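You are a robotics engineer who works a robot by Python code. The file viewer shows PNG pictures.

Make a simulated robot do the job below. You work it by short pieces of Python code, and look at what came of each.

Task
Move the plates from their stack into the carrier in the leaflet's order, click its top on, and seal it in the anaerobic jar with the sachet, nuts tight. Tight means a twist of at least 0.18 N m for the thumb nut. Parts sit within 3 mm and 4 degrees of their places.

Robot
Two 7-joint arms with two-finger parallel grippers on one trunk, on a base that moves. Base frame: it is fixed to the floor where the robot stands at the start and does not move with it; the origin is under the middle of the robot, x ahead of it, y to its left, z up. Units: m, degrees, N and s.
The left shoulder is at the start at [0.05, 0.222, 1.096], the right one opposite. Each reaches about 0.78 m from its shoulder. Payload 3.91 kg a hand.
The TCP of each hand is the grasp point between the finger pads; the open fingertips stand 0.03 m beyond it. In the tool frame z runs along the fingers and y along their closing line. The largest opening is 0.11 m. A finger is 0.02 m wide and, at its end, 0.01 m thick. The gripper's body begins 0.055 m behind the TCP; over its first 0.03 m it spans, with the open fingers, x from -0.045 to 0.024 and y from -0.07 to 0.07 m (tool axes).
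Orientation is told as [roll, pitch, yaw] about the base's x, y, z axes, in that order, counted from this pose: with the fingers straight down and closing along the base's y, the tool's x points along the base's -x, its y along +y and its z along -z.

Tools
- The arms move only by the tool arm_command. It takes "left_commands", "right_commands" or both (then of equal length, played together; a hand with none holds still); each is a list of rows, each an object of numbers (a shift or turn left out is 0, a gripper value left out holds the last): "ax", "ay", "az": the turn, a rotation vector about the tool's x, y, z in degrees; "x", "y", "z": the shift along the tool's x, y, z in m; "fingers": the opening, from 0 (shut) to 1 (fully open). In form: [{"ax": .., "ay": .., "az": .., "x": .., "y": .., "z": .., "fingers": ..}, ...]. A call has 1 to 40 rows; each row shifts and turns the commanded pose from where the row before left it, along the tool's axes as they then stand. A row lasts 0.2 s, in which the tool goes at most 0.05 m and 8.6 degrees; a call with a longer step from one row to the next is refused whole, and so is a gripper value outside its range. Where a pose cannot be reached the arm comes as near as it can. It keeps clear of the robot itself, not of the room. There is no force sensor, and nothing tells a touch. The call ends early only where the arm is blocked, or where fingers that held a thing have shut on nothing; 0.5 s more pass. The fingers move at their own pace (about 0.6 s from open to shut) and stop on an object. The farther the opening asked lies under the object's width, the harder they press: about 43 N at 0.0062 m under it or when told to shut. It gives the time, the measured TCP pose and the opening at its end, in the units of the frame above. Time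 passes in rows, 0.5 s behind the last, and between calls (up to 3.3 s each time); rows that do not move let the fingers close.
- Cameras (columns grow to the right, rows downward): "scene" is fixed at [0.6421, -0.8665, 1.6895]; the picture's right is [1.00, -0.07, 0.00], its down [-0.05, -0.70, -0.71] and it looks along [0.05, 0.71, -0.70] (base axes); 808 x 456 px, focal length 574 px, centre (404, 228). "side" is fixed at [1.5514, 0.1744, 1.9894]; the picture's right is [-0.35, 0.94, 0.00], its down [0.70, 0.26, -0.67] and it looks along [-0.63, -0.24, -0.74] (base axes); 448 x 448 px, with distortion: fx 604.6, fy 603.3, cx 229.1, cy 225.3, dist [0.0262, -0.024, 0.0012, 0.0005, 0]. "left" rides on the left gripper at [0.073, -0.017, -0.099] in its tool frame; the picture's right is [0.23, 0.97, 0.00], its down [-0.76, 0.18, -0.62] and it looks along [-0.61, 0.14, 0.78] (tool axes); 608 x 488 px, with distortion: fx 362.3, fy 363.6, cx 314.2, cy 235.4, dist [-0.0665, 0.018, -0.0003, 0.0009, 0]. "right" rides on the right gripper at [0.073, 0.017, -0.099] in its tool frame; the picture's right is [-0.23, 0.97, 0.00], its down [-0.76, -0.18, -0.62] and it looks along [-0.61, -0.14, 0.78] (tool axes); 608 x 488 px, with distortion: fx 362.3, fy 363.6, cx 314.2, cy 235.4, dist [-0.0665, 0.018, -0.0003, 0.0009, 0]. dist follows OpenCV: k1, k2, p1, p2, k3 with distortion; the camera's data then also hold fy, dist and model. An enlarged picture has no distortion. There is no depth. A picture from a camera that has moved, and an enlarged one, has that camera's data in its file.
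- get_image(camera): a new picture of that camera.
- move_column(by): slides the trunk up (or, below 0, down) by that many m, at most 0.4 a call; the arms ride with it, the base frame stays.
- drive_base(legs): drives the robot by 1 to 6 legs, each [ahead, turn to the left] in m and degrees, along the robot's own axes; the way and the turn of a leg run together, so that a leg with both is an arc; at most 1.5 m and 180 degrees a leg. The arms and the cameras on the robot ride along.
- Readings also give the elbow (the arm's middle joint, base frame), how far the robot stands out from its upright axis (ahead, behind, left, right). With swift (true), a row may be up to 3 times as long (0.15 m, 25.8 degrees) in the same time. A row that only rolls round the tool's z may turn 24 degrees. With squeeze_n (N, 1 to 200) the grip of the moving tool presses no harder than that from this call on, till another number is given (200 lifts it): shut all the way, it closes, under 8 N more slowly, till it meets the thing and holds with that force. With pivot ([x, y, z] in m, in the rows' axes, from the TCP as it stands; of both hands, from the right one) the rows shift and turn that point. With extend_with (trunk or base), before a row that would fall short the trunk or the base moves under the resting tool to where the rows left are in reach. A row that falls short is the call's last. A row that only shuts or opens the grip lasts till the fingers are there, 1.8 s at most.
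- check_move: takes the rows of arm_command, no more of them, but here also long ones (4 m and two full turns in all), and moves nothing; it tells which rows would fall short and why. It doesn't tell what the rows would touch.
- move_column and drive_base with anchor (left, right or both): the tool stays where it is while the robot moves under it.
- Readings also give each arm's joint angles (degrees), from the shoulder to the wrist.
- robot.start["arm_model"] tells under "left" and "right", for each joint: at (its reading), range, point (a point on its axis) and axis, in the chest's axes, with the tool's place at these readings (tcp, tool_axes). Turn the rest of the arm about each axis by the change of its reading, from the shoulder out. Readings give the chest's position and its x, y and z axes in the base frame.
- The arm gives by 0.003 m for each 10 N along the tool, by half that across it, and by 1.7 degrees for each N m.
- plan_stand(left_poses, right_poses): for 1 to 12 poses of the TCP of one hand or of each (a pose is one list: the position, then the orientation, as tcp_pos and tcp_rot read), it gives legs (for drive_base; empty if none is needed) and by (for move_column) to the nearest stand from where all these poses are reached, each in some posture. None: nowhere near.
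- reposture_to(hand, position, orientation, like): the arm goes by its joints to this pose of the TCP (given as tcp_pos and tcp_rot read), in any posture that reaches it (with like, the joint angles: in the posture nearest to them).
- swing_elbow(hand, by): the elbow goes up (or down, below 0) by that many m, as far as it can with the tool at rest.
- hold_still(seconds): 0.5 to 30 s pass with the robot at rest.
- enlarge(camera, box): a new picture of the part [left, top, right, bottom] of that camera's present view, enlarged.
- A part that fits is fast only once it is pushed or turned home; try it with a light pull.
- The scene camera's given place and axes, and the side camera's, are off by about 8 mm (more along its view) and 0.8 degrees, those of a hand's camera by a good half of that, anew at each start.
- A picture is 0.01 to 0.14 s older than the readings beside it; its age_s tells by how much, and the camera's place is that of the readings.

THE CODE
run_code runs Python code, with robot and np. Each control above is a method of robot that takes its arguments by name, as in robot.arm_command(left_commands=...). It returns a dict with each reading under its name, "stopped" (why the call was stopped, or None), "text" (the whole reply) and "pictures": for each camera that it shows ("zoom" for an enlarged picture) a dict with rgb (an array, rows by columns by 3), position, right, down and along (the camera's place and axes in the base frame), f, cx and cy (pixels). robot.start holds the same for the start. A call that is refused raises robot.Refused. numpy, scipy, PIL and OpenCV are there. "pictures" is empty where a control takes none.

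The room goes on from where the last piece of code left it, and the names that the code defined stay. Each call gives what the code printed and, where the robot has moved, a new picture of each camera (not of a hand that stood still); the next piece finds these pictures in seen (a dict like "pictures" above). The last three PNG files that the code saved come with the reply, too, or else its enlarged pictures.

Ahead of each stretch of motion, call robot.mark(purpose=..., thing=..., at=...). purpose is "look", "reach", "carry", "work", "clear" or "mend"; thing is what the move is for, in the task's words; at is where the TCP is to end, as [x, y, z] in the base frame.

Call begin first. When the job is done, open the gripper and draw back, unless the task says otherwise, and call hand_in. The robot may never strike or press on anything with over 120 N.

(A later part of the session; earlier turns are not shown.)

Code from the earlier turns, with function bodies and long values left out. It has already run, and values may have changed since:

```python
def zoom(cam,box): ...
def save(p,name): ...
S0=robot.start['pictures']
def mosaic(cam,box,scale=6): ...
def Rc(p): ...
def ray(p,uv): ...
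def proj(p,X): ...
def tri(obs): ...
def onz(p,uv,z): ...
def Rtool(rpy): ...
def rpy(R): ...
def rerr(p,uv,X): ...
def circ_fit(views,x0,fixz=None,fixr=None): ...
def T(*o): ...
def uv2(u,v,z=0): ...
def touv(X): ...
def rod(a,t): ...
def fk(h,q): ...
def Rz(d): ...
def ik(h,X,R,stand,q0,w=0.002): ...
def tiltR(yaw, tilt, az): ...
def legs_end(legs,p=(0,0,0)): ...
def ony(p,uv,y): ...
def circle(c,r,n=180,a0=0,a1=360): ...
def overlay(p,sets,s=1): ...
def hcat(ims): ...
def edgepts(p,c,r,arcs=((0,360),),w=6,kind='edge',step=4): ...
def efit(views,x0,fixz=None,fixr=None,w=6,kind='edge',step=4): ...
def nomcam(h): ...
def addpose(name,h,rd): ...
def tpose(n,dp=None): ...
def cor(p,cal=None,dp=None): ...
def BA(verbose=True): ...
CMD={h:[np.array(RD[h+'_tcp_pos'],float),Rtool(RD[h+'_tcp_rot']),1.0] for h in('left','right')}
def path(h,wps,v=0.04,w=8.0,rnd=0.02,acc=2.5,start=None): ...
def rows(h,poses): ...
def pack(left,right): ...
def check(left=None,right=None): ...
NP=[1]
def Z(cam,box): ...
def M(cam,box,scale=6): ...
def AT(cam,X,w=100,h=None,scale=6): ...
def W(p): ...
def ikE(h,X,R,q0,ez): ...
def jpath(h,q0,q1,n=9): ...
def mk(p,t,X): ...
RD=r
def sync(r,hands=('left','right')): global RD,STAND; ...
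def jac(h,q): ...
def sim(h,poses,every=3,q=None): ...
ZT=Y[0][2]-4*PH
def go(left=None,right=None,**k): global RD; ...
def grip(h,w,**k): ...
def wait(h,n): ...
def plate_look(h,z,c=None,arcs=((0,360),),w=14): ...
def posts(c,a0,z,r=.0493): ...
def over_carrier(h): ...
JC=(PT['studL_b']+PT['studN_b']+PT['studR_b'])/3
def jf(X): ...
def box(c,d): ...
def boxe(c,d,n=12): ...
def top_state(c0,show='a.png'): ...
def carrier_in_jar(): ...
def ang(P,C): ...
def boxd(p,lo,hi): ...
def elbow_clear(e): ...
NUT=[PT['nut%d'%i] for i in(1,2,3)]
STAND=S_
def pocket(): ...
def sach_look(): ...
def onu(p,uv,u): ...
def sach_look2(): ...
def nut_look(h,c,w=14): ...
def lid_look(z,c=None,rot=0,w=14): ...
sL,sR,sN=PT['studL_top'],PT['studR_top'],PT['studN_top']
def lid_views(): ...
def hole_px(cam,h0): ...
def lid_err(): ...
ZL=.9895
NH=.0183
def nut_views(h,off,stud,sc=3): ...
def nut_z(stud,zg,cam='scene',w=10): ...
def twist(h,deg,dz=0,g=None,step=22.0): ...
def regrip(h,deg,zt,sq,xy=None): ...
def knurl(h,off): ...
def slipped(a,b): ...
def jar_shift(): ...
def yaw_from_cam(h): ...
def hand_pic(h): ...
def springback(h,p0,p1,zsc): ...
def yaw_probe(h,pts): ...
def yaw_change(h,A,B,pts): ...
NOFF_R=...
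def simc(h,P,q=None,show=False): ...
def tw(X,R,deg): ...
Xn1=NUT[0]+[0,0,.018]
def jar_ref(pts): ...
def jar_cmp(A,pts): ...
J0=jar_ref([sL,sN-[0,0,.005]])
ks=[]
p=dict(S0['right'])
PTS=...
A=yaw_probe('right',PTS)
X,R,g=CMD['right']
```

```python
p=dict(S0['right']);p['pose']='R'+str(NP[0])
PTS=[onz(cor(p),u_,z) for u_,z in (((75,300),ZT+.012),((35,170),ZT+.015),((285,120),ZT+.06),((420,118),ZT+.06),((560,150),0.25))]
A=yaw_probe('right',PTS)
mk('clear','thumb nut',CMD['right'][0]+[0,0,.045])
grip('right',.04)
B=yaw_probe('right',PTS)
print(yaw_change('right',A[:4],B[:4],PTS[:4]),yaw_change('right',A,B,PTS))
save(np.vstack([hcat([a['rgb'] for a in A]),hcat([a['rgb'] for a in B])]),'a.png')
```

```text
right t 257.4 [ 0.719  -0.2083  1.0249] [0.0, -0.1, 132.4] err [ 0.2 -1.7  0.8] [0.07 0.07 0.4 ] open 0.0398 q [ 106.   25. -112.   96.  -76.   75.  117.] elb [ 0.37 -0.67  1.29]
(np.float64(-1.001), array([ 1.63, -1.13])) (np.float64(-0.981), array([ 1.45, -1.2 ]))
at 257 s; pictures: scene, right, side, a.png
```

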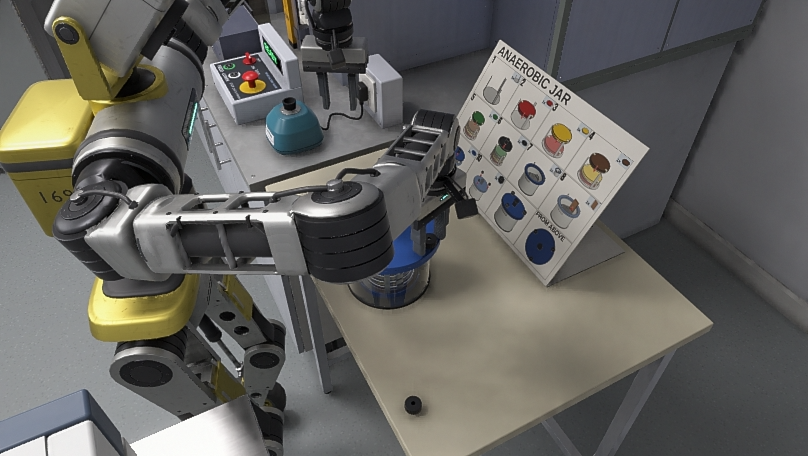

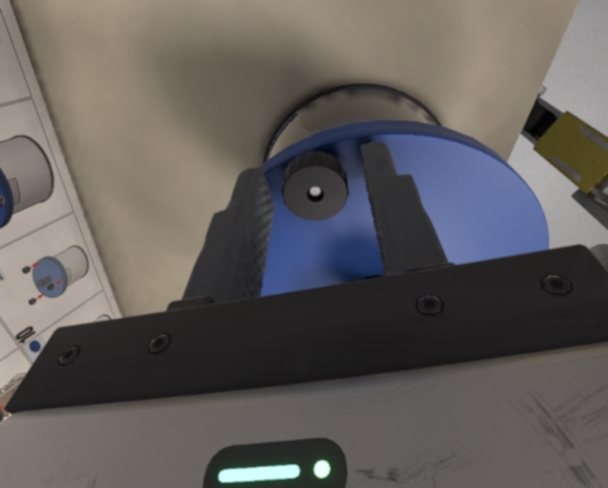

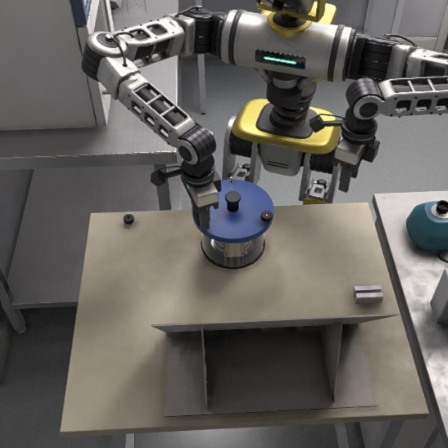

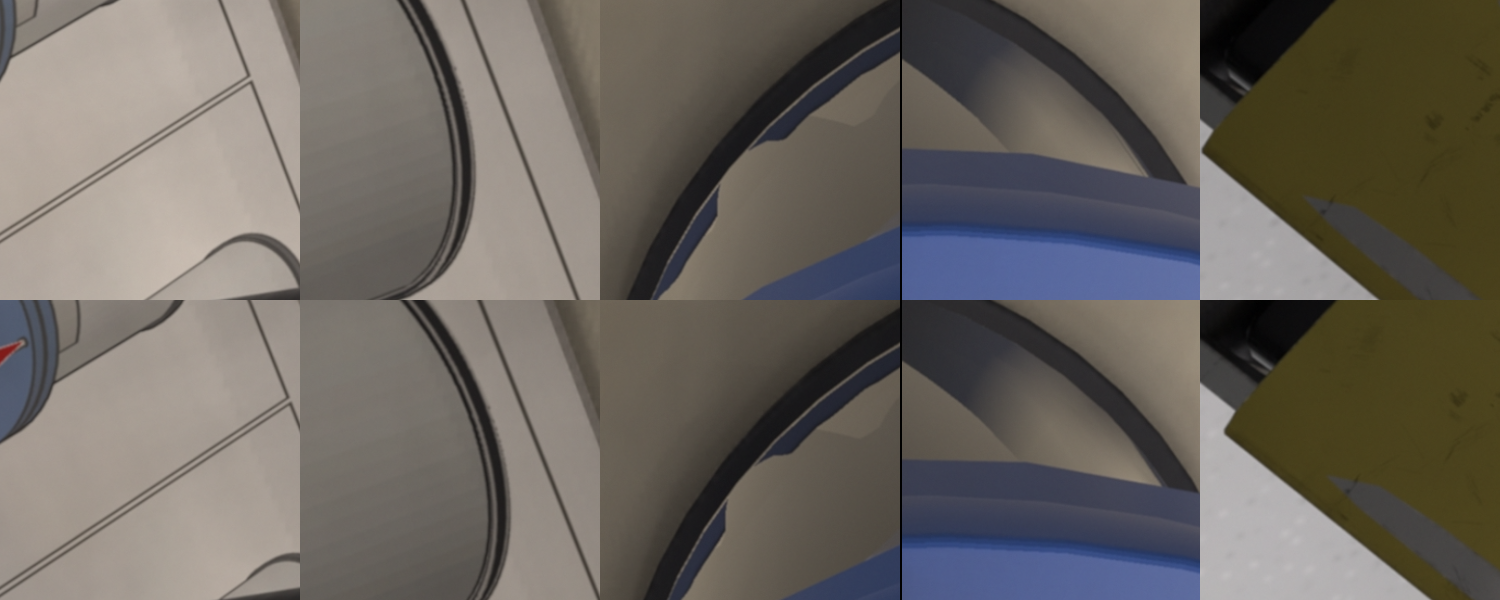

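```python
print([ (j['range']) for j in robot.start['arm_model']['right']['joints']] if 'joints' in robot.start['arm_model']['right'] else robot.start['arm_model']['right'])
def swivel(h,q,X,R,dz):
    q=np.array(q,float);z0=W(fk(h,q)[2][3])[2]
    for it in range(200):
        Jm=jac(h,q)[2];n=np.linalg.svd(Jm)[2][-1]
        if W(fk(h,q+n*.5)[2][3])[2]<W(fk(h,q)[2][3])[2]: n=-n
        q=sim(h,[(X,R,0)],0,q+n*1.0)
        if W(fk(h,q)[2][3])[2]>=z0+dz: break
    return q
X,R,g=CMD['right']
for dz in (.04,.06,.08,.1):
    q=swivel('right',RD['right_joint angles'],X,R,dz);print('dz',dz,np.round(q),np.round(touv(W(fk('right',q)[2][3])),3))
    R1=Rz(70)@R
    P=path('right',[(X+[0,0,.04],Rz(6)@R,None),(uv2(.53,-.585,1.04),Rz(32)@R,None),(Xn1+[0,0,.05]+.008*uv2(1,1),Rz(64)@R,None),(Xn1,R1,None)],start=(X,R,0))
    q1=simc('right',P,q,True)
```

```text
{'at': [-2.53, 130.78, 34.93, 112.69, -40.51, 96.57, -140.11], 'range': [[-66.0, 170.0], [-23.0, 147.0], [-147.0, 147.0], [2.0, 144.0], [-164.0, 164.0], [-115.0, 115.0], [-172.0, 172.0]], 'point': [[0.05, -0.1578, 0.0], [0.05, -0.2222, 0.0], [0.0526, -0.2898, 0.0583], [0.0753, -0.4401, 0.2021], [0.1526, -0.3925, 0.2278], [0.3019, -0.2677, 0.2502], [0.3019, -0.2677, 0.1952]], 'axis': [[0.0, -1.0, 0.0], [-0.999, 0.0, 0.0442], [0.0288, -0.7572, 0.6525], [-0.5446, 0.5355, 0.6455], [0.7622, 0.6371, 0.1145], [-0.6414, 0.7672, 0.0003], [-0.0002, 0.0002, -1.0]], 'slides': [False, False, False, False, False, False, False], 'tcp': [0.3018, -0.2677, 0.0602], 'tool_axes': [[-1.0, -0.0001, 0.0002], [-0.0001, 1.0, 0.0002], [-0.0002, 0.0002, -1.0]]}
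dz 0.04 [ 115.   20. -124.   95.  -67.   65.  114.] [ 0.367 -0.645  1.327]
  q [ 105.   57. -136.  108.  -92.   56.   30.] elbow [ 0.226 -0.759  1.247] min clear 0.017 [0.179 0.171 0.155 0.131 0.107 0.086 0.067 0.05  0.034 0.021 0.017 0.019 0.021]
dz 0.06 [ 120.   17. -130.   95.  -60.   60.  112.] [ 0.367 -0.629  1.348]
  q [ 110.   54. -143.  108.  -89.   52.   30.] elbow [ 0.237 -0.753  1.264] min clear 0.027 [0.187 0.179 0.162 0.139 0.114 0.092 0.073 0.056 0.041 0.03  0.027 0.03  0.032]
dz 0.08 [ 124.   13. -137.   95.  -53.   55.  108.] [ 0.367 -0.609  1.368]
  q [ 114.   50. -151.  108.  -86.   47.   30.] elbow [ 0.251 -0.745  1.282] min clear 0.039 [0.2   0.191 0.174 0.151 0.126 0.104 0.084 0.067 0.051 0.041 0.039 0.043 0.046]
dz 0.1 [ 128.    8. -144.   95.  -43.   50.  102.] [ 0.368 -0.583  1.388]
  q [ 118.   44. -158.  108.  -80.   40.   28.] elbow [ 0.269 -0.731  1.304] min clear 0.057 [0.218 0.209 0.192 0.169 0.145 0.123 0.103 0.086 0.07  0.059 0.057 0.062 0.064]
at 257 s; pictures: none, as the robot has not moved
```

```python
Xn1=np.r_[NUT[0][:2]+[-.0002,.0003],0.8945]
mk('reach','thumb nut',Xn1)
r=robot.swing_elbow(hand='right',by=.065);print(r['stopped'],r['right_tcp_pos'],r['right_tcp_rot'],r['right_joint angles'],touv(r['right_elbow']),r['chest position'],r['left_tcp_pos'])
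print([l for l in r['text'].split('\n') if not l.startswith(('t:','left_','right_','trunk','robot x','stands','chest'))])
old=list(CMD['right']);sync(r,['right']);print(old[0],CMD['right'][0],STAND)
X,R,g=CMD['right'];Rn1=Rtool([0,0,212]);R_=Rtool([0,0,132])
P=path('right',[(X+[0,0,.04],Rz(8)@R_,None),(uv2(.53,-.585,1.04),Rz(36)@R_,None),(Xn1+[0,0,.065]+.012*uv2(1,1),Rz(70)@R_,None),(Xn1+[0,0,.02],Rn1,None,.03)])
q1=simc('right',P,None,True);check(right=P)
```

```text
None [0.7189, -0.2047, 1.0254] [0.0, -0.1, 132.4] [120.7, 16.4, -131.7, 95.7, -59.0, 59.3, 110.5] [ 0.3687 -0.6292  1.3538] [0.2665, -0.1505, 1.217] [0.5777, 0.081, 1.1108]
[]
[ 0.7188 -0.2066  1.0241] [ 0.7189 -0.2047  1.0254] [0.2665, -0.1505, 1.217, np.float64(3.428368558854966)]
  q [ 114.   55. -144.  110.  -88.   54.   19.] elbow [ 0.229 -0.754  1.274] min clear 0.023 [0.191 0.182 0.164 0.139 0.114 0.092 0.072 0.055 0.039 0.028 0.023 0.024 0.024]
13 rows; every row is in reach
at 258 s; pictures: scene, side
```

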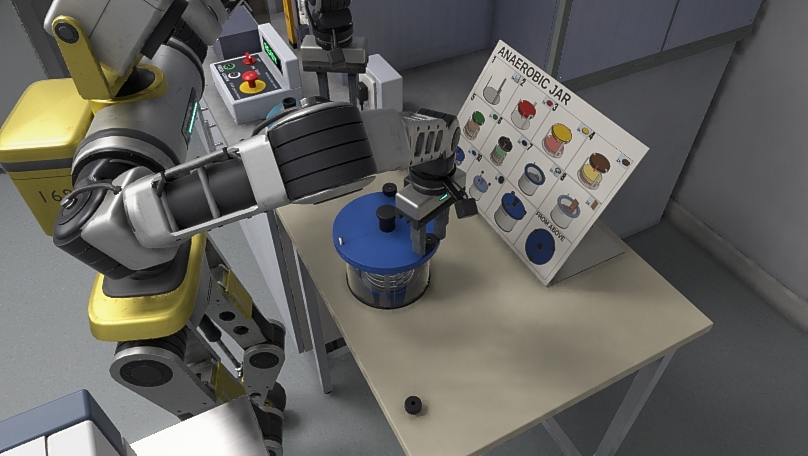

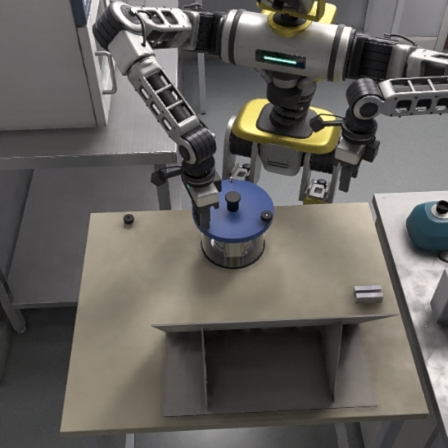

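```python
CMD['right']=old
X,R,g=CMD['right']
P=path('right',[(X+[0,0,.042],Rz(8)@R_,None),(uv2(.53,-.585,1.04),Rz(36)@R_,None),(Xn1+[0,0,.06]+.022*uv2(1,1),Rz(66)@R_,None)])
q1=simc('right',P,None,True)
go(right=P)
print(touv(RD['right_elbow']),elbow_clear(np.array(RD['right_elbow'])))
c1,im=nut_look('right',NUT[0],w=20);save(im,'a.png')
```

```text
q [ 118.   51. -141.  111.  -82.   58.   35.] elbow [ 0.243 -0.744  1.295] min clear 0.038 [0.19  0.182 0.164 0.141 0.116 0.094 0.076 0.061 0.048 0.041 0.038]
right t 261.1 [ 0.6867 -0.4008  0.9552] [-0.2, 0.0, -162.1] err [-0.3 -1.8  0.7] [ 0.19  0.06 -0.1 ] open 0.0398 q [ 104.   58. -122.  110.  -90.   69.   35.] elb [ 0.22 -0.76  1.25]
[ 0.2243 -0.7569  1.248 ] 0.019335633966766727
nut rim (array([ 0.6762, -0.4272,  0.8772,  0.013 ]), 0.06, 44) hole (array([ 0.6763, -0.4273,  0.8772,  0.0034]), 0.08, 25) off [0.3 1.  0. ]
at 261 s; pictures: scene, right, side, a.png
```

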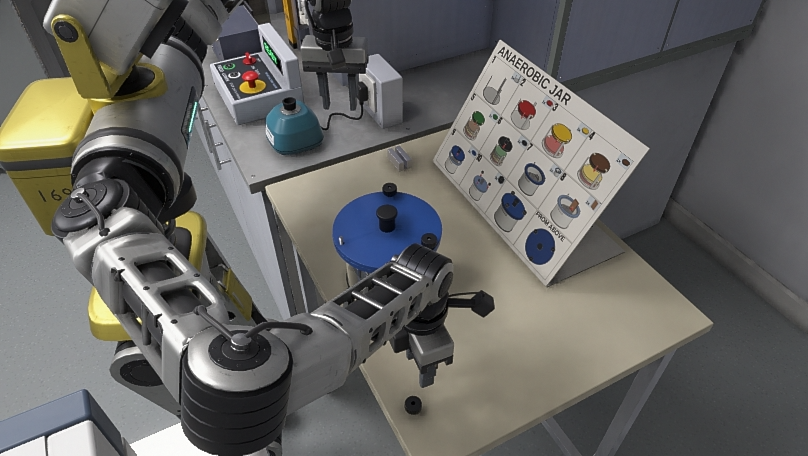

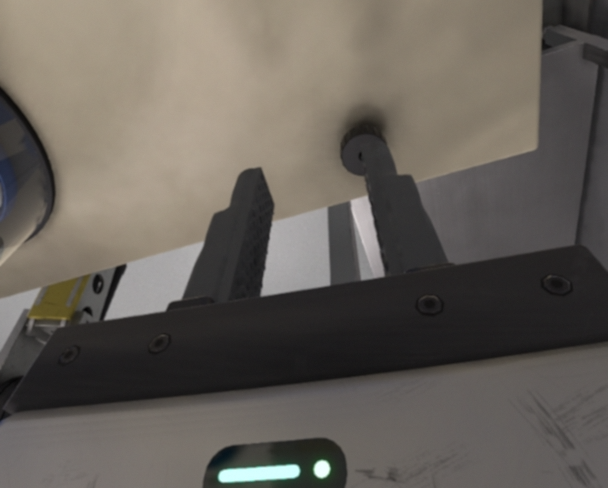

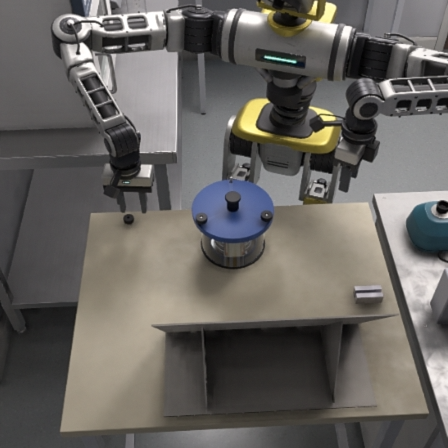

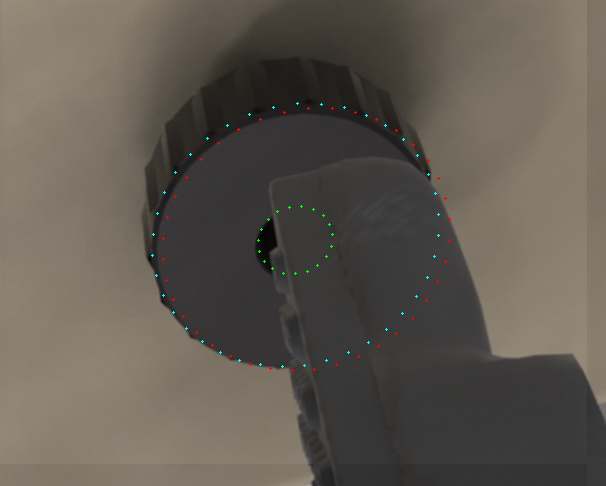

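```python
def elbow_pts(q,r=.049,L=.058):
    p,R,Jm=jac('right',np.array(q,float));ax=Rz(STAND[3])@(Jm[3:,3]/.2);e=W(fk('right',q)[2][3])
    a=np.cross(ax,[0,0,1]);a/=np.linalg.norm(a);b=np.cross(ax,a);t=np.linspace(0,2*np.pi,60)
    return np.vstack([e+s*L*ax+r*(np.outer(np.cos(t),a)+np.outer(np.sin(t),b)) for s in(-1,1)])
q0=np.array(RD['right_joint angles'])
Xn1=np.r_[c1[:2],0.8945]
P=path('right',[(Xn1+[0,0,.026],Rz(76)@R_,None,.03),(Xn1,Rn1,None,.02)],acc=1.5)
q1=simc('right',P,None,True)
E0=elbow_pts(q0);print('now min u',min(touv(x)[0] for x in E0))
for ez in (1.225,1.21,1.19):
    qq,e=ikE('right',Xn1,Rn1,q1,ez);E1=elbow_pts(qq);print(np.round(qq),np.round(touv(W(fk('right',qq)[2][3])),3),'min u',min(touv(x)[0] for x in E1))
qq,e=ikE('right',Xn1,Rn1,q1,1.21);E1=elbow_pts(qq)
box=np.array([uv2(.126,-.74,z) for z in np.linspace(.9,1.31,60)]+[uv2(.126,v,1.31) for v in np.linspace(-.74,-.95,60)]+[uv2(u,-.74,1.31) for u in np.linspace(0,.126,30)])
s=M('scene',[0,280,330,456],3);d=M('side',[0,0,170,176],3)
save(hcat([overlay(s,[E0,E1,box]),overlay(d,[E0,E1,box])]),'a.png')
```

```text
q [  98.   61. -126.  108.  -96.   61.   19.] elbow [ 0.215 -0.763  1.226] min clear 0.003 [0.016 0.007 0.003 0.008 0.01 ]
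now min u 0.1601254481962049
[  97.   61. -125.  108.  -96.   61.   19.] [ 0.214 -0.763  1.225] min u 0.14358099917538455
[  91.   63. -117.  108.  -99.   65.   19.] [ 0.206 -0.764  1.21 ] min u 0.13677312723261842
[  81.   64. -106.  108. -101.   69.   18.] [ 0.197 -0.765  1.19 ] min u 0.1290746181535993
at 261 s; pictures: a.png
```

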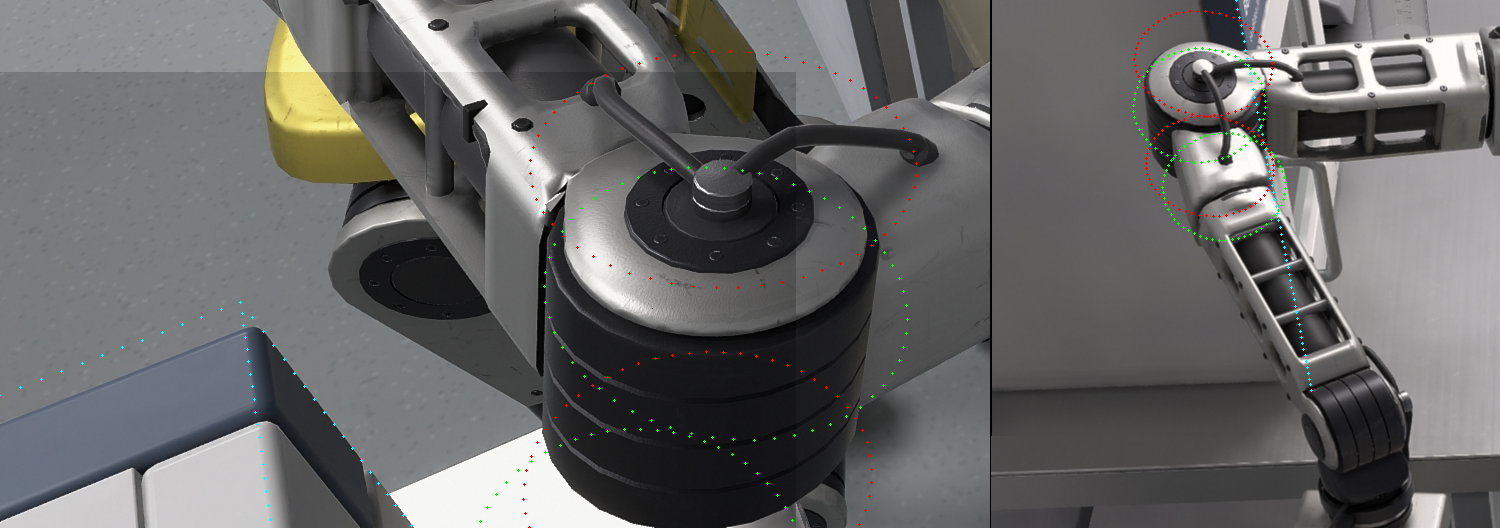

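```python
Rn1=Rtool([0,0,210])
P=path('right',[(Xn1+[0,0,.028]+uv2(.016,.001),Rz(75)@R_,None,.03),(Xn1,Rn1,None,.02)],acc=1.5)
for X,R,g in P: print(np.round(R.T@(c1-X)*1000,1))
q1=simc('right',P,None,True)
P+=[(Xn1,Rn1,P[-1][2]),(Xn1,Rn1,0)]
go(right=P,squeeze_n=18)
print(touv(RD['right_elbow']))
c1b,im=nut_look('right',c1); save(im,'a.png')
NOFF_R=Rn1.T@(c1b-Xn1); print(NOFF_R*1000)
save(M('scene',[0,280,330,456],3)['rgb'],'b.png')
```

```text
[-18.9  18.3  70.3]
[-16.8   5.6  52. ]
[-10.3  -0.1  35.3]
[-2.8 -0.1 22.2]
[ 0.   0.  17.3]
  q [  97.   61. -126.  108.  -96.   61.   21.] elbow [ 0.215 -0.763  1.226] min clear 0.010 [0.018 0.016 0.013 0.011 0.01 ]
right t 263.6 [ 0.6769 -0.429   0.8946] [0.0, 0.2, -149.7] err [ 0.6 -1.7  0.1] [ 0.1  -0.17  0.3 ] open 0.025 q [  94.   62. -122.  108.  -97.   62.   21.] elb [ 0.21 -0.76  1.22]
[ 0.2114 -0.762   1.2207]
nut rim (array([ 0.6755, -0.4277,  0.8772,  0.013 ]), 0.01, 50) hole (array([ 0.6753, -0.4276,  0.8772,  0.0034]), 0.02, 21) off [-1.  -0.4  0. ]
[-1.0677 -0.1888 17.3296]
at 264 s; pictures: scene, right, side, a.png, b.png
```

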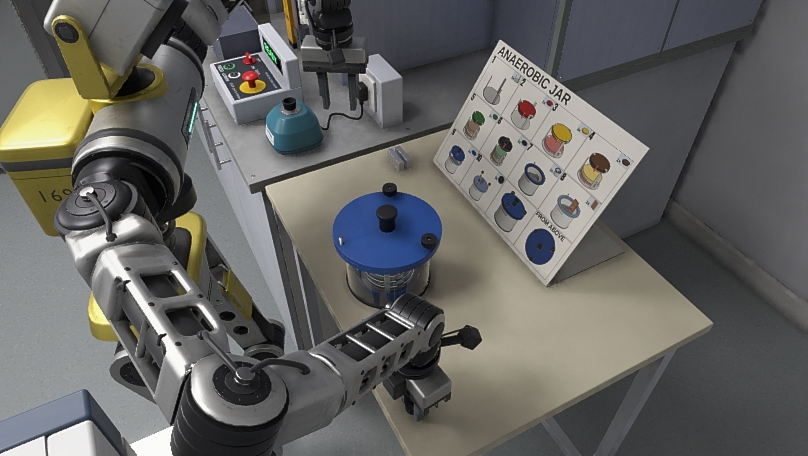

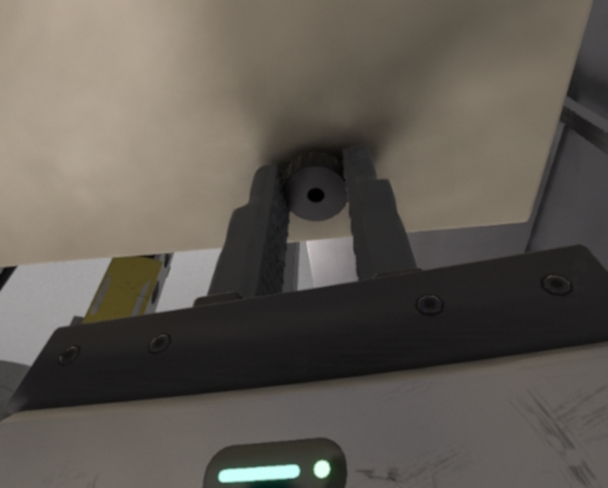

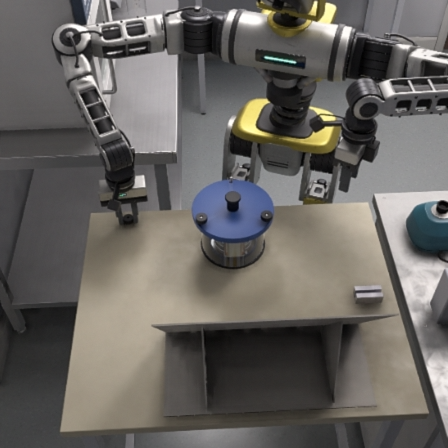

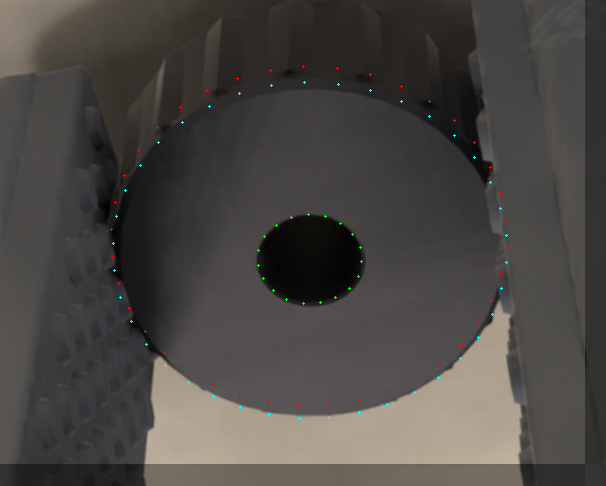

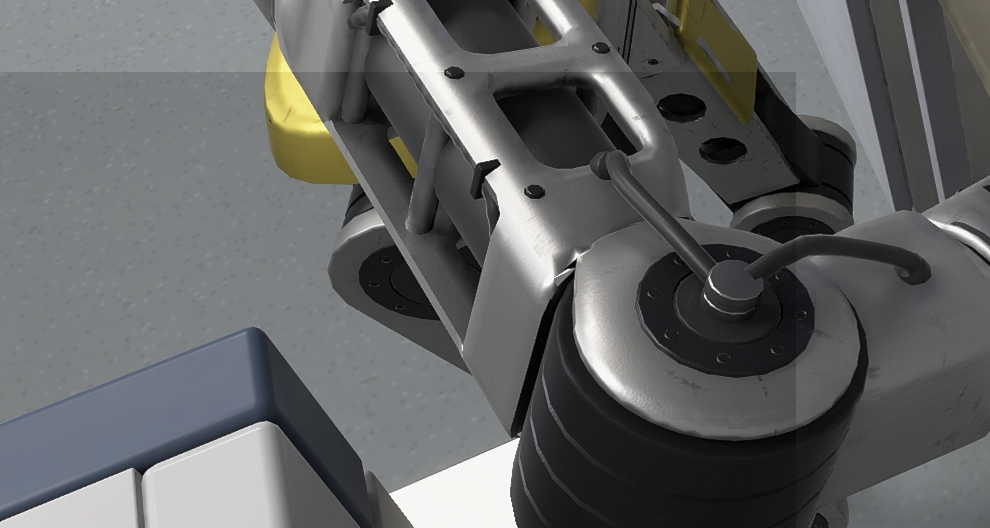

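```python
NOFF_R=np.array([-.0005,-.0001,.0164])
RN=Rtool([0,0,332]); HovN=sN+[0,0,.006+NH]-RN@NOFF_R-[0,0,.0005]
P=path('right',[(Xn1+[0,0,.06]+uv2(.022,.025),Rz(18)@Rn1,None,.035),(uv2(.455,-.545,1.065),Rz(60)@Rn1,None),(HovN+[0,0,.016],Rz(114)@Rn1,None),(HovN,RN,None,.012)],w=8.4)
for X,R,g in P: print(np.round(X,3),'r %.3f'%np.linalg.norm((X-JC)[:2]),'nut bottom %.3f'%(X[2]-.035))
q1=simc('right',P,None,True)
bad=[X for X,R,g in P if (np.linalg.norm((X-JC)[:2])<.094+.04 and X[2]-.035<1.005) or (np.linalg.norm((X-JC)[:2])<.2 and X[2]<.965)]
print(bad)
if not bad:
    mk('carry','thumb nut',sN+[0,0,.024]); go(right=P)
    a,s,c=nut_views('right',NOFF_R,sN)
```

```text
[ 0.677 -0.424  0.9  ] r 0.268 nut bottom 0.865
[ 0.68  -0.416  0.916] r 0.260 nut bottom 0.881
[ 0.682 -0.402  0.941] r 0.247 nut bottom 0.906
[ 0.68  -0.387  0.965] r 0.232 nut bottom 0.930
[ 0.672 -0.372  0.987] r 0.216 nut bottom 0.952
[ 0.662 -0.356  1.008] r 0.200 nut bottom 0.973
[ 0.652 -0.341  1.029] r 0.184 nut bottom 0.994
[ 0.643 -0.325  1.049] r 0.168 nut bottom 1.014
[ 0.633 -0.308  1.061] r 0.152 nut bottom 1.026
[ 0.624 -0.29   1.064] r 0.136 nut bottom 1.029
[ 0.615 -0.272  1.063] r 0.120 nut bottom 1.028
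[ 0.605 -0.253  1.063] r 0.107 nut bottom 1.028
[ 0.596 -0.235  1.062] r 0.095 nut bottom 1.027
[ 0.587 -0.216  1.061] r 0.088 nut bottom 1.026
[ 0.579 -0.201  1.059] r 0.085 nut bottom 1.024
[ 0.575 -0.192  1.053] r 0.084 nut bottom 1.018
[ 0.574 -0.191  1.047] r 0.084 nut bottom 1.012
[ 0.574 -0.191  1.044] r 0.084 nut bottom 1.009
  q [ 107.   27. -102.  126.  -80.   78.  -53.] elbow [ 0.358 -0.674  1.292] min clear 0.007 [0.007 0.01  0.015 0.019 0.022 0.026 0.032 0.039 0.049 0.063 0.079 0.096 0.114 0.133 0.149 0.158 0.161 0.162]
[]
right t 267.6 [ 0.5741 -0.1911  1.046 ] [-0.2, 0.1, -27.9] err [ 0.2 -0.3  1.8] [-0.13  0.18  0.1 ] open 0.0249 q [ 106.   27. -101.  125.  -80.   79.  -53.] elb [ 0.36 -0.68  1.29]
at 268 s; pictures: scene, right, side, a.png
```

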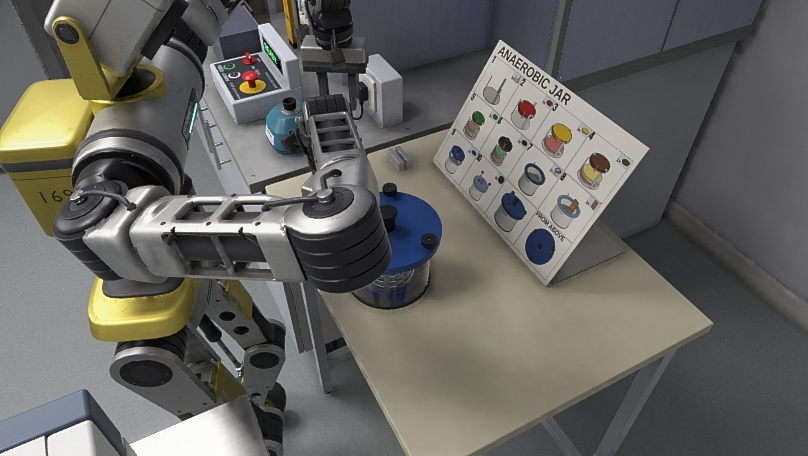

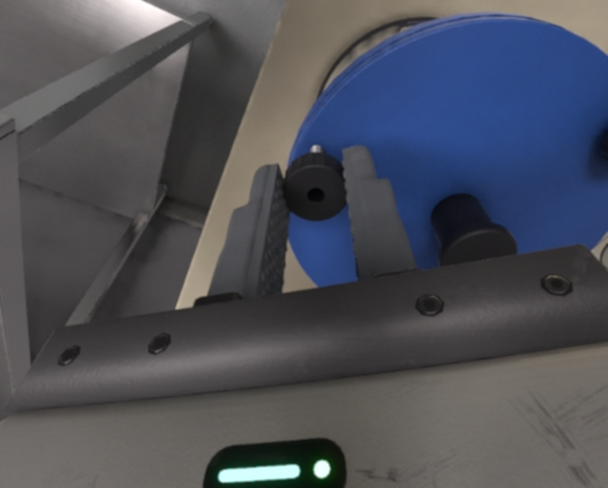

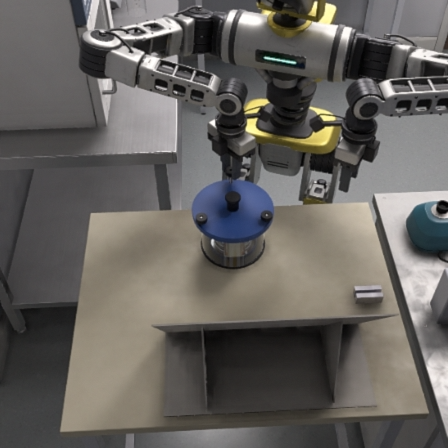

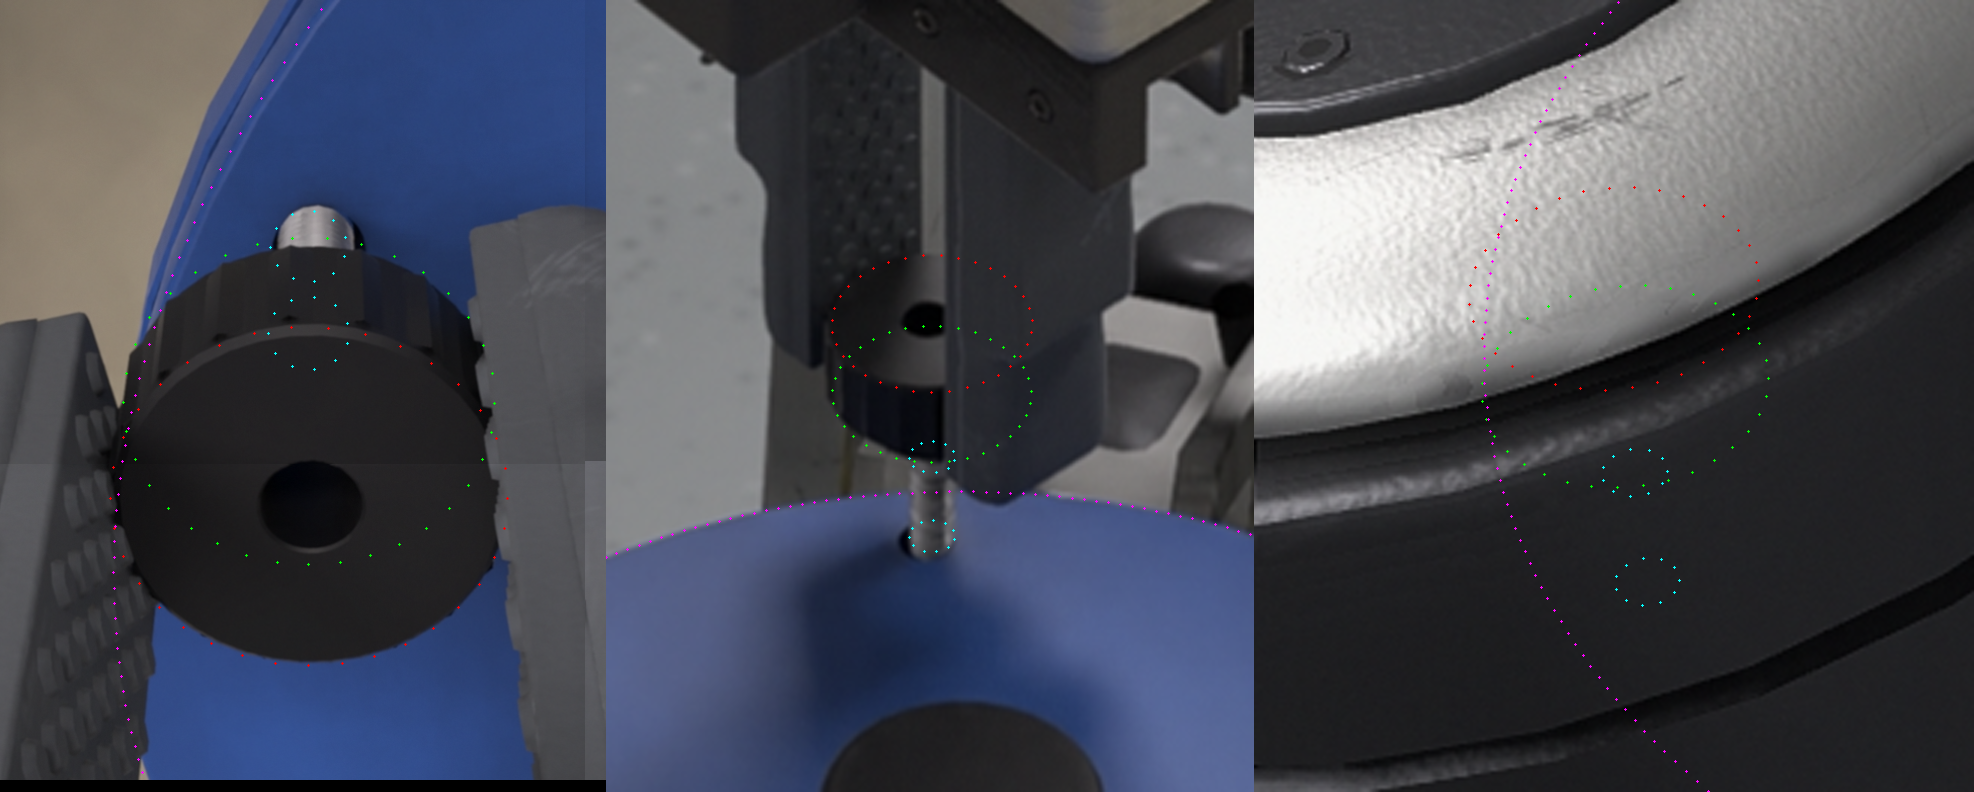

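```python
XN=np.r_[HovN[:2]+[-.0003,.0006],1.0262]
P=[(np.r_[XN[:2],z],RN,0) for z in (1.0412,1.0382,1.0352,1.0322,1.0292,1.0262)]
go(right=P)
a,s,c=nut_views('right',NOFF_R,sN)
k0=knurl('right',NOFF_R);print(k0[0]);save(k0[1],'b.png')
check(right=twist('right',-218,dz=-.0012))
```

```text
right t 269.1 [ 0.5737 -0.1903  1.0291] [-0.1, 0.0, -28.0] err [ 0.1 -0.1  2.9] [-0.09  0.05 -0.  ] open 0.0249 q [ 105.   27. -104.  126.  -83.   76.  -52.] elb [ 0.36 -0.67  1.28]
([-0.28, -0.01, 16.4], 12.25)
11 rows; every row is in reach
at 269 s; pictures: scene, right, side, a.png, b.png
```

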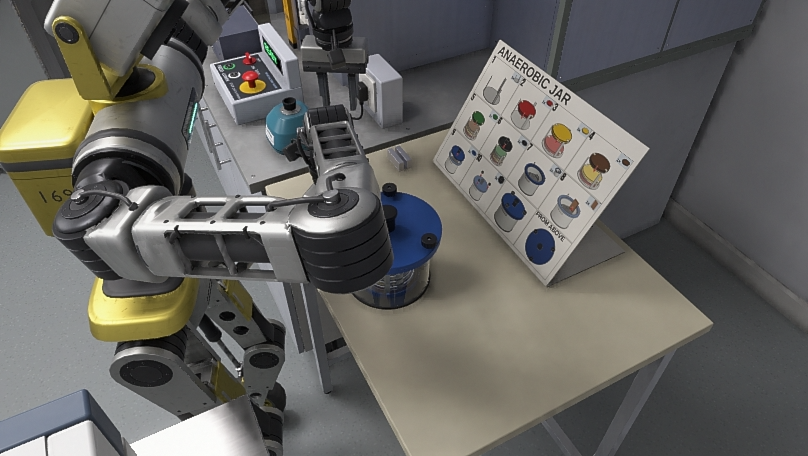

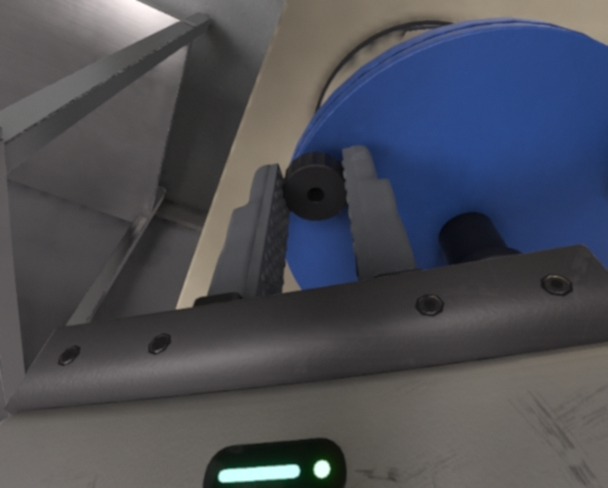

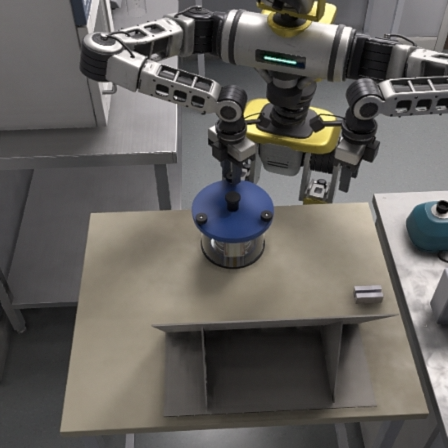

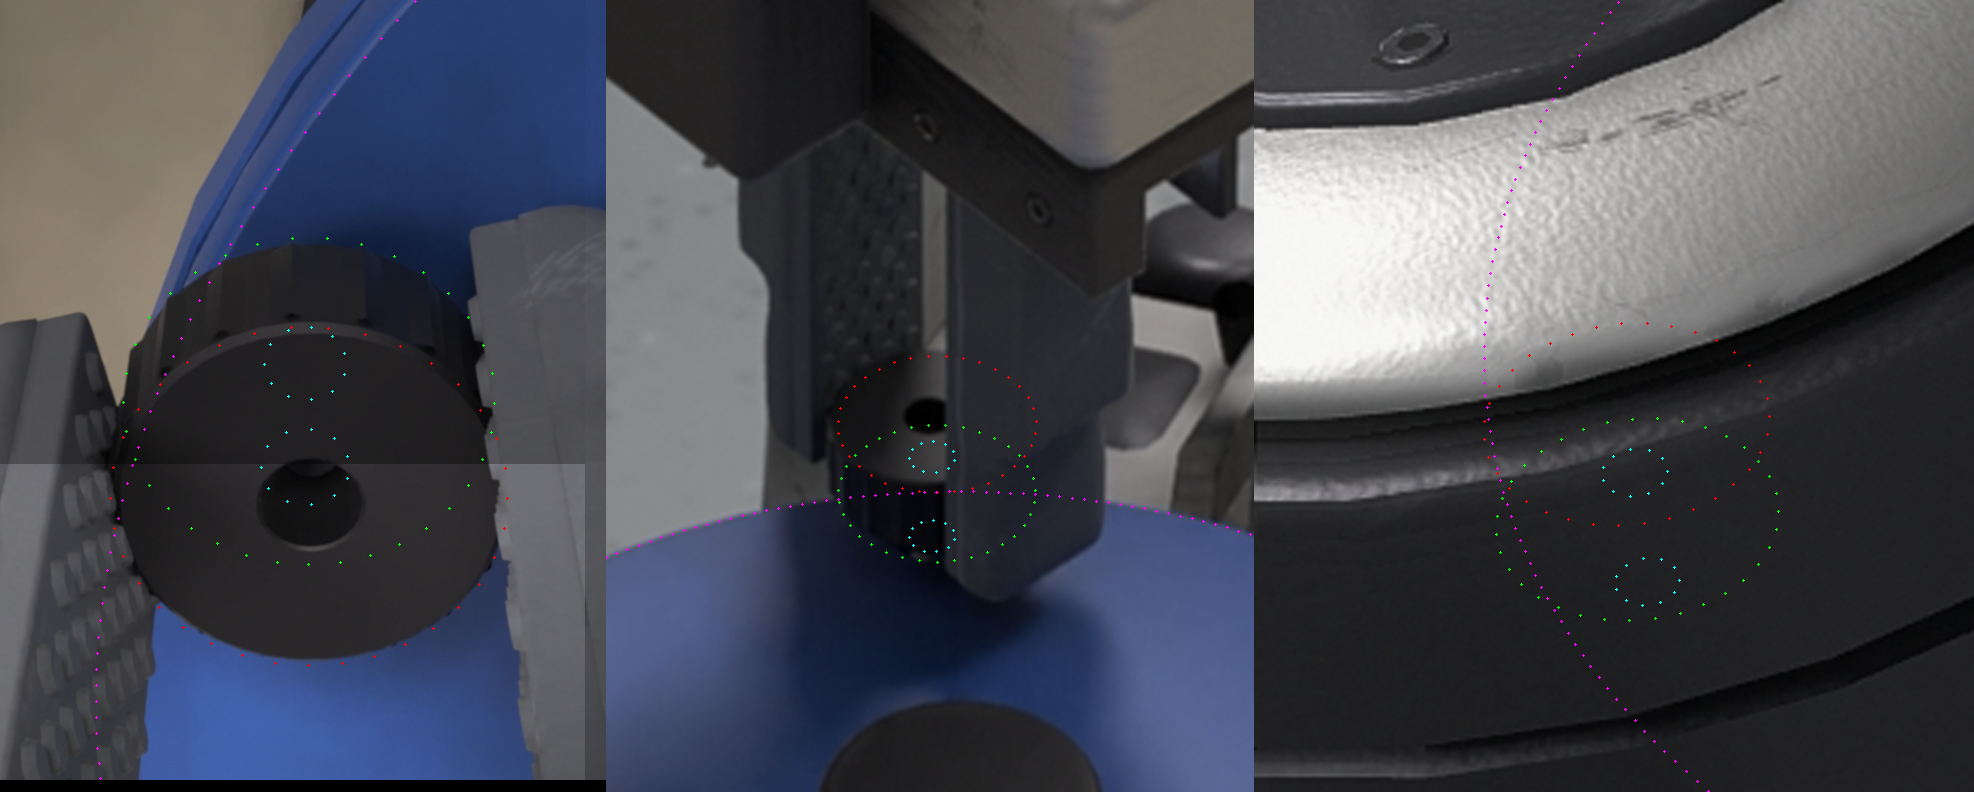

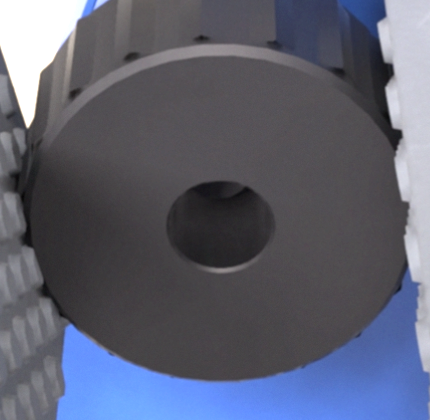

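```python
mk('work','thumb nut',sN+[0,0,.0215])
JP=[sL,sR];J0=jar_ref(JP)
ok=go(right=twist('right',-218,dz=-.0008))
k1=knurl('right',NOFF_R);print(k0[0],k1[0],slipped(k0,k1),jar_cmp(J0,JP));save(hcat([k0[1],k1[1]]),'b.png')
a,s,c=nut_views('right',NOFF_R,sN)
```

```text
right t 271.7 [ 0.5756 -0.1914  1.0279] [0.1, 0.2, 114.4] err [ 2.  -1.2  2.5] [-0.22  0.01  0.4 ] open 0.0249 q [ 116.   23. -114.  125.  -77.   66.  163.] elb [ 0.36 -0.66  1.33]
([-0.28, -0.01, 16.4], 12.25) ([-0.5, -0.03, 16.4], 9.5) 2.75 [(0.02, -0.02, 0.87), (0.05, 0.01, 0.85)]
at 272 s; pictures: scene, right, side, b.png, a.png
```

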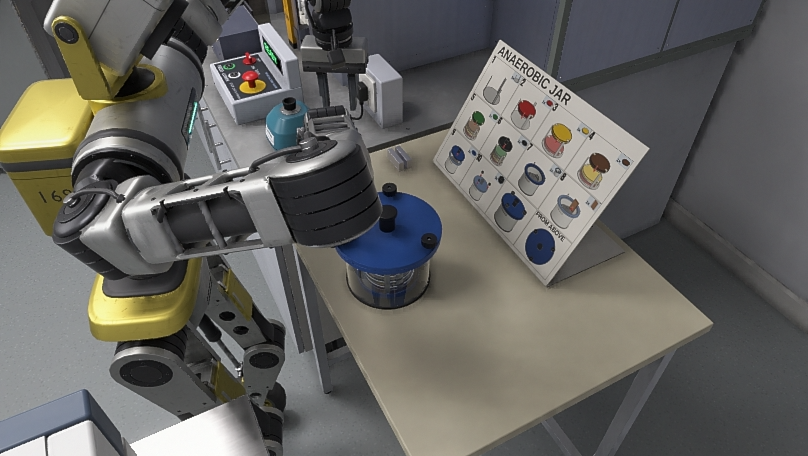

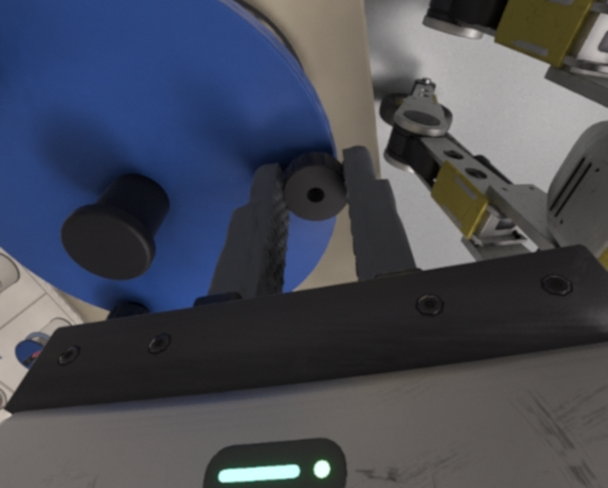

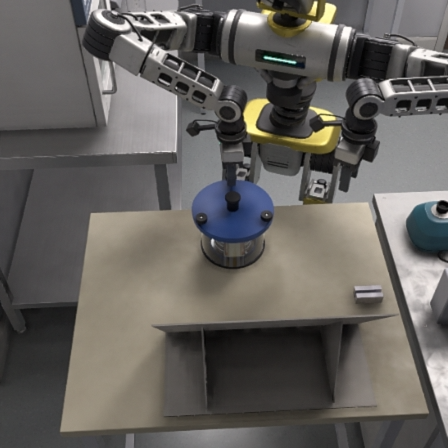

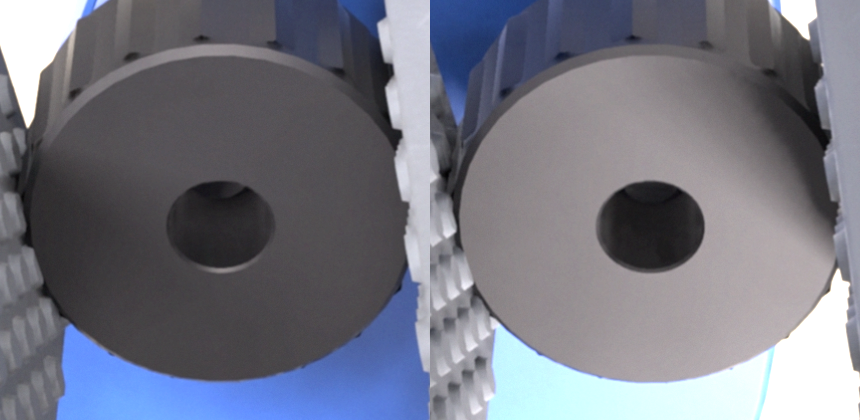

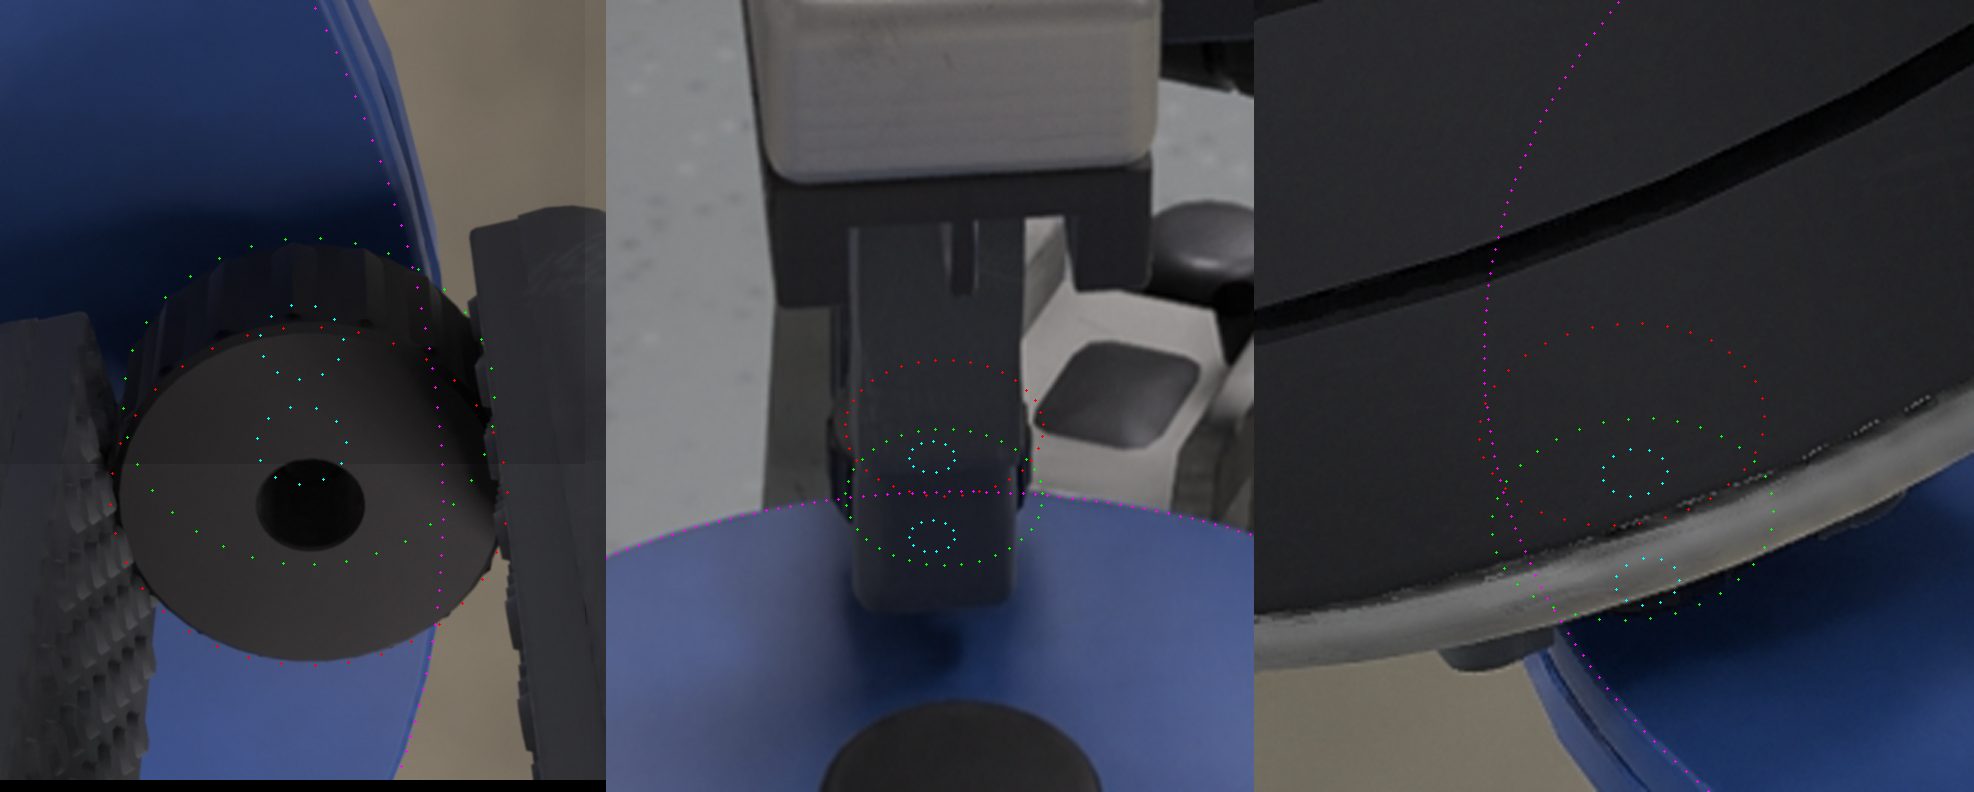

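```python
ims=[];tot=218
for i,d in enumerate((310,326,326)):
    if not regrip('right',d,1.0262 if i==0 else CMD['right'][0][2]+.0003,18,xy=sN[:2]+[0,.0001]): break
    ka=knurl('right',NOFF_R)
    if not go(right=twist('right',-d,dz=-.0009)): break
    tot+=d
    kb=knurl('right',NOFF_R);print(ka[0],kb[0],slipped(ka,kb),jar_cmp(J0,JP));ims.append(np.vstack([ka[1],kb[1]]))
    if max(np.hypot(a,b) for a,b,_ in jar_cmp(J0,JP))>1.5: break
save(hcat(ims),'b.png');print(tot)
```

```text
right t 276.5 [ 0.5745 -0.1918  1.028 ] [0.1, -0.1, 64.4] err [ 0.2 -0.8  1.8] [0.13 0.05 0.4 ] open 0.025 q [ 101.   28. -101.  126.  -85.   80. -144.] elb [ 0.36 -0.68  1.26]
right t 280.0 [ 0.5745 -0.1925  1.0255] [0.1, 0.0, 113.8] err [ 0.2 -1.5  0.2] [-0.04  0.09 -0.2 ] open 0.0252 q [ 115.   24. -114.  126.  -78.   66.  164.] elb [ 0.36 -0.66  1.33]
([-0.22, 0.03, 16.4], 2.25) ([-0.45, -0.14, 16.4], 1.25) 1.0 [(-0.06, -0.21, 0.91), (-0.06, 0.01, 0.94)]
right t 284.7 [ 0.5737 -0.1923  1.0276] [-0.2, -0.1, 80.2] err [-0.6 -1.3  2. ] [ 0.06 -0.21  0.2 ] open 0.0251 q [ 101.   28. -100.  126.  -85.   80. -160.] elb [ 0.36 -0.68  1.26]
right t 288.3 [ 0.5735 -0.1915  1.0268] [-0.1, -0.1, 114.1] err [-0.8 -0.5  2.1] [ 0.13 -0.05  0.1 ] open 0.0251 q [ 114.   24. -114.  126.  -79.   67.  164.] elb [ 0.36 -0.66  1.32]
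([0.68, -0.02, 16.4], 16.25) ([0.51, -0.11, 16.4], 16.25) 0.0 [(-0.04, -0.24, 0.91), (-0.05, 0.02, 0.91)]
right t 293.1 [ 0.5738 -0.192   1.0267] [0.1, 0.1, 80.4] err [-0.5 -1.   1.7] [-0.08  0.12  0.4 ] open 0.0251 q [ 101.   28. -101.  126.  -85.   80. -161.] elb [ 0.36 -0.68  1.26]
right t 296.7 [ 0.5746 -0.1922  1.024 ] [-0.2, -0.1, 114.3] err [ 0.3 -1.2 -0.1] [ 0.17 -0.14  0.3 ] open 0.0251 q [ 114.   24. -113.  126.  -79.   68.  164.] elb [ 0.36 -0.66  1.32]
([-0.09, 0.02, 16.4], 10.75) ([-0.25, -0.09, 16.4], 9.0) 1.75 [(-0.06, -0.27, 0.91), (-0.08, 0.05, 0.92)]
1180
at 297 s; pictures: scene, right, side, b.png
```

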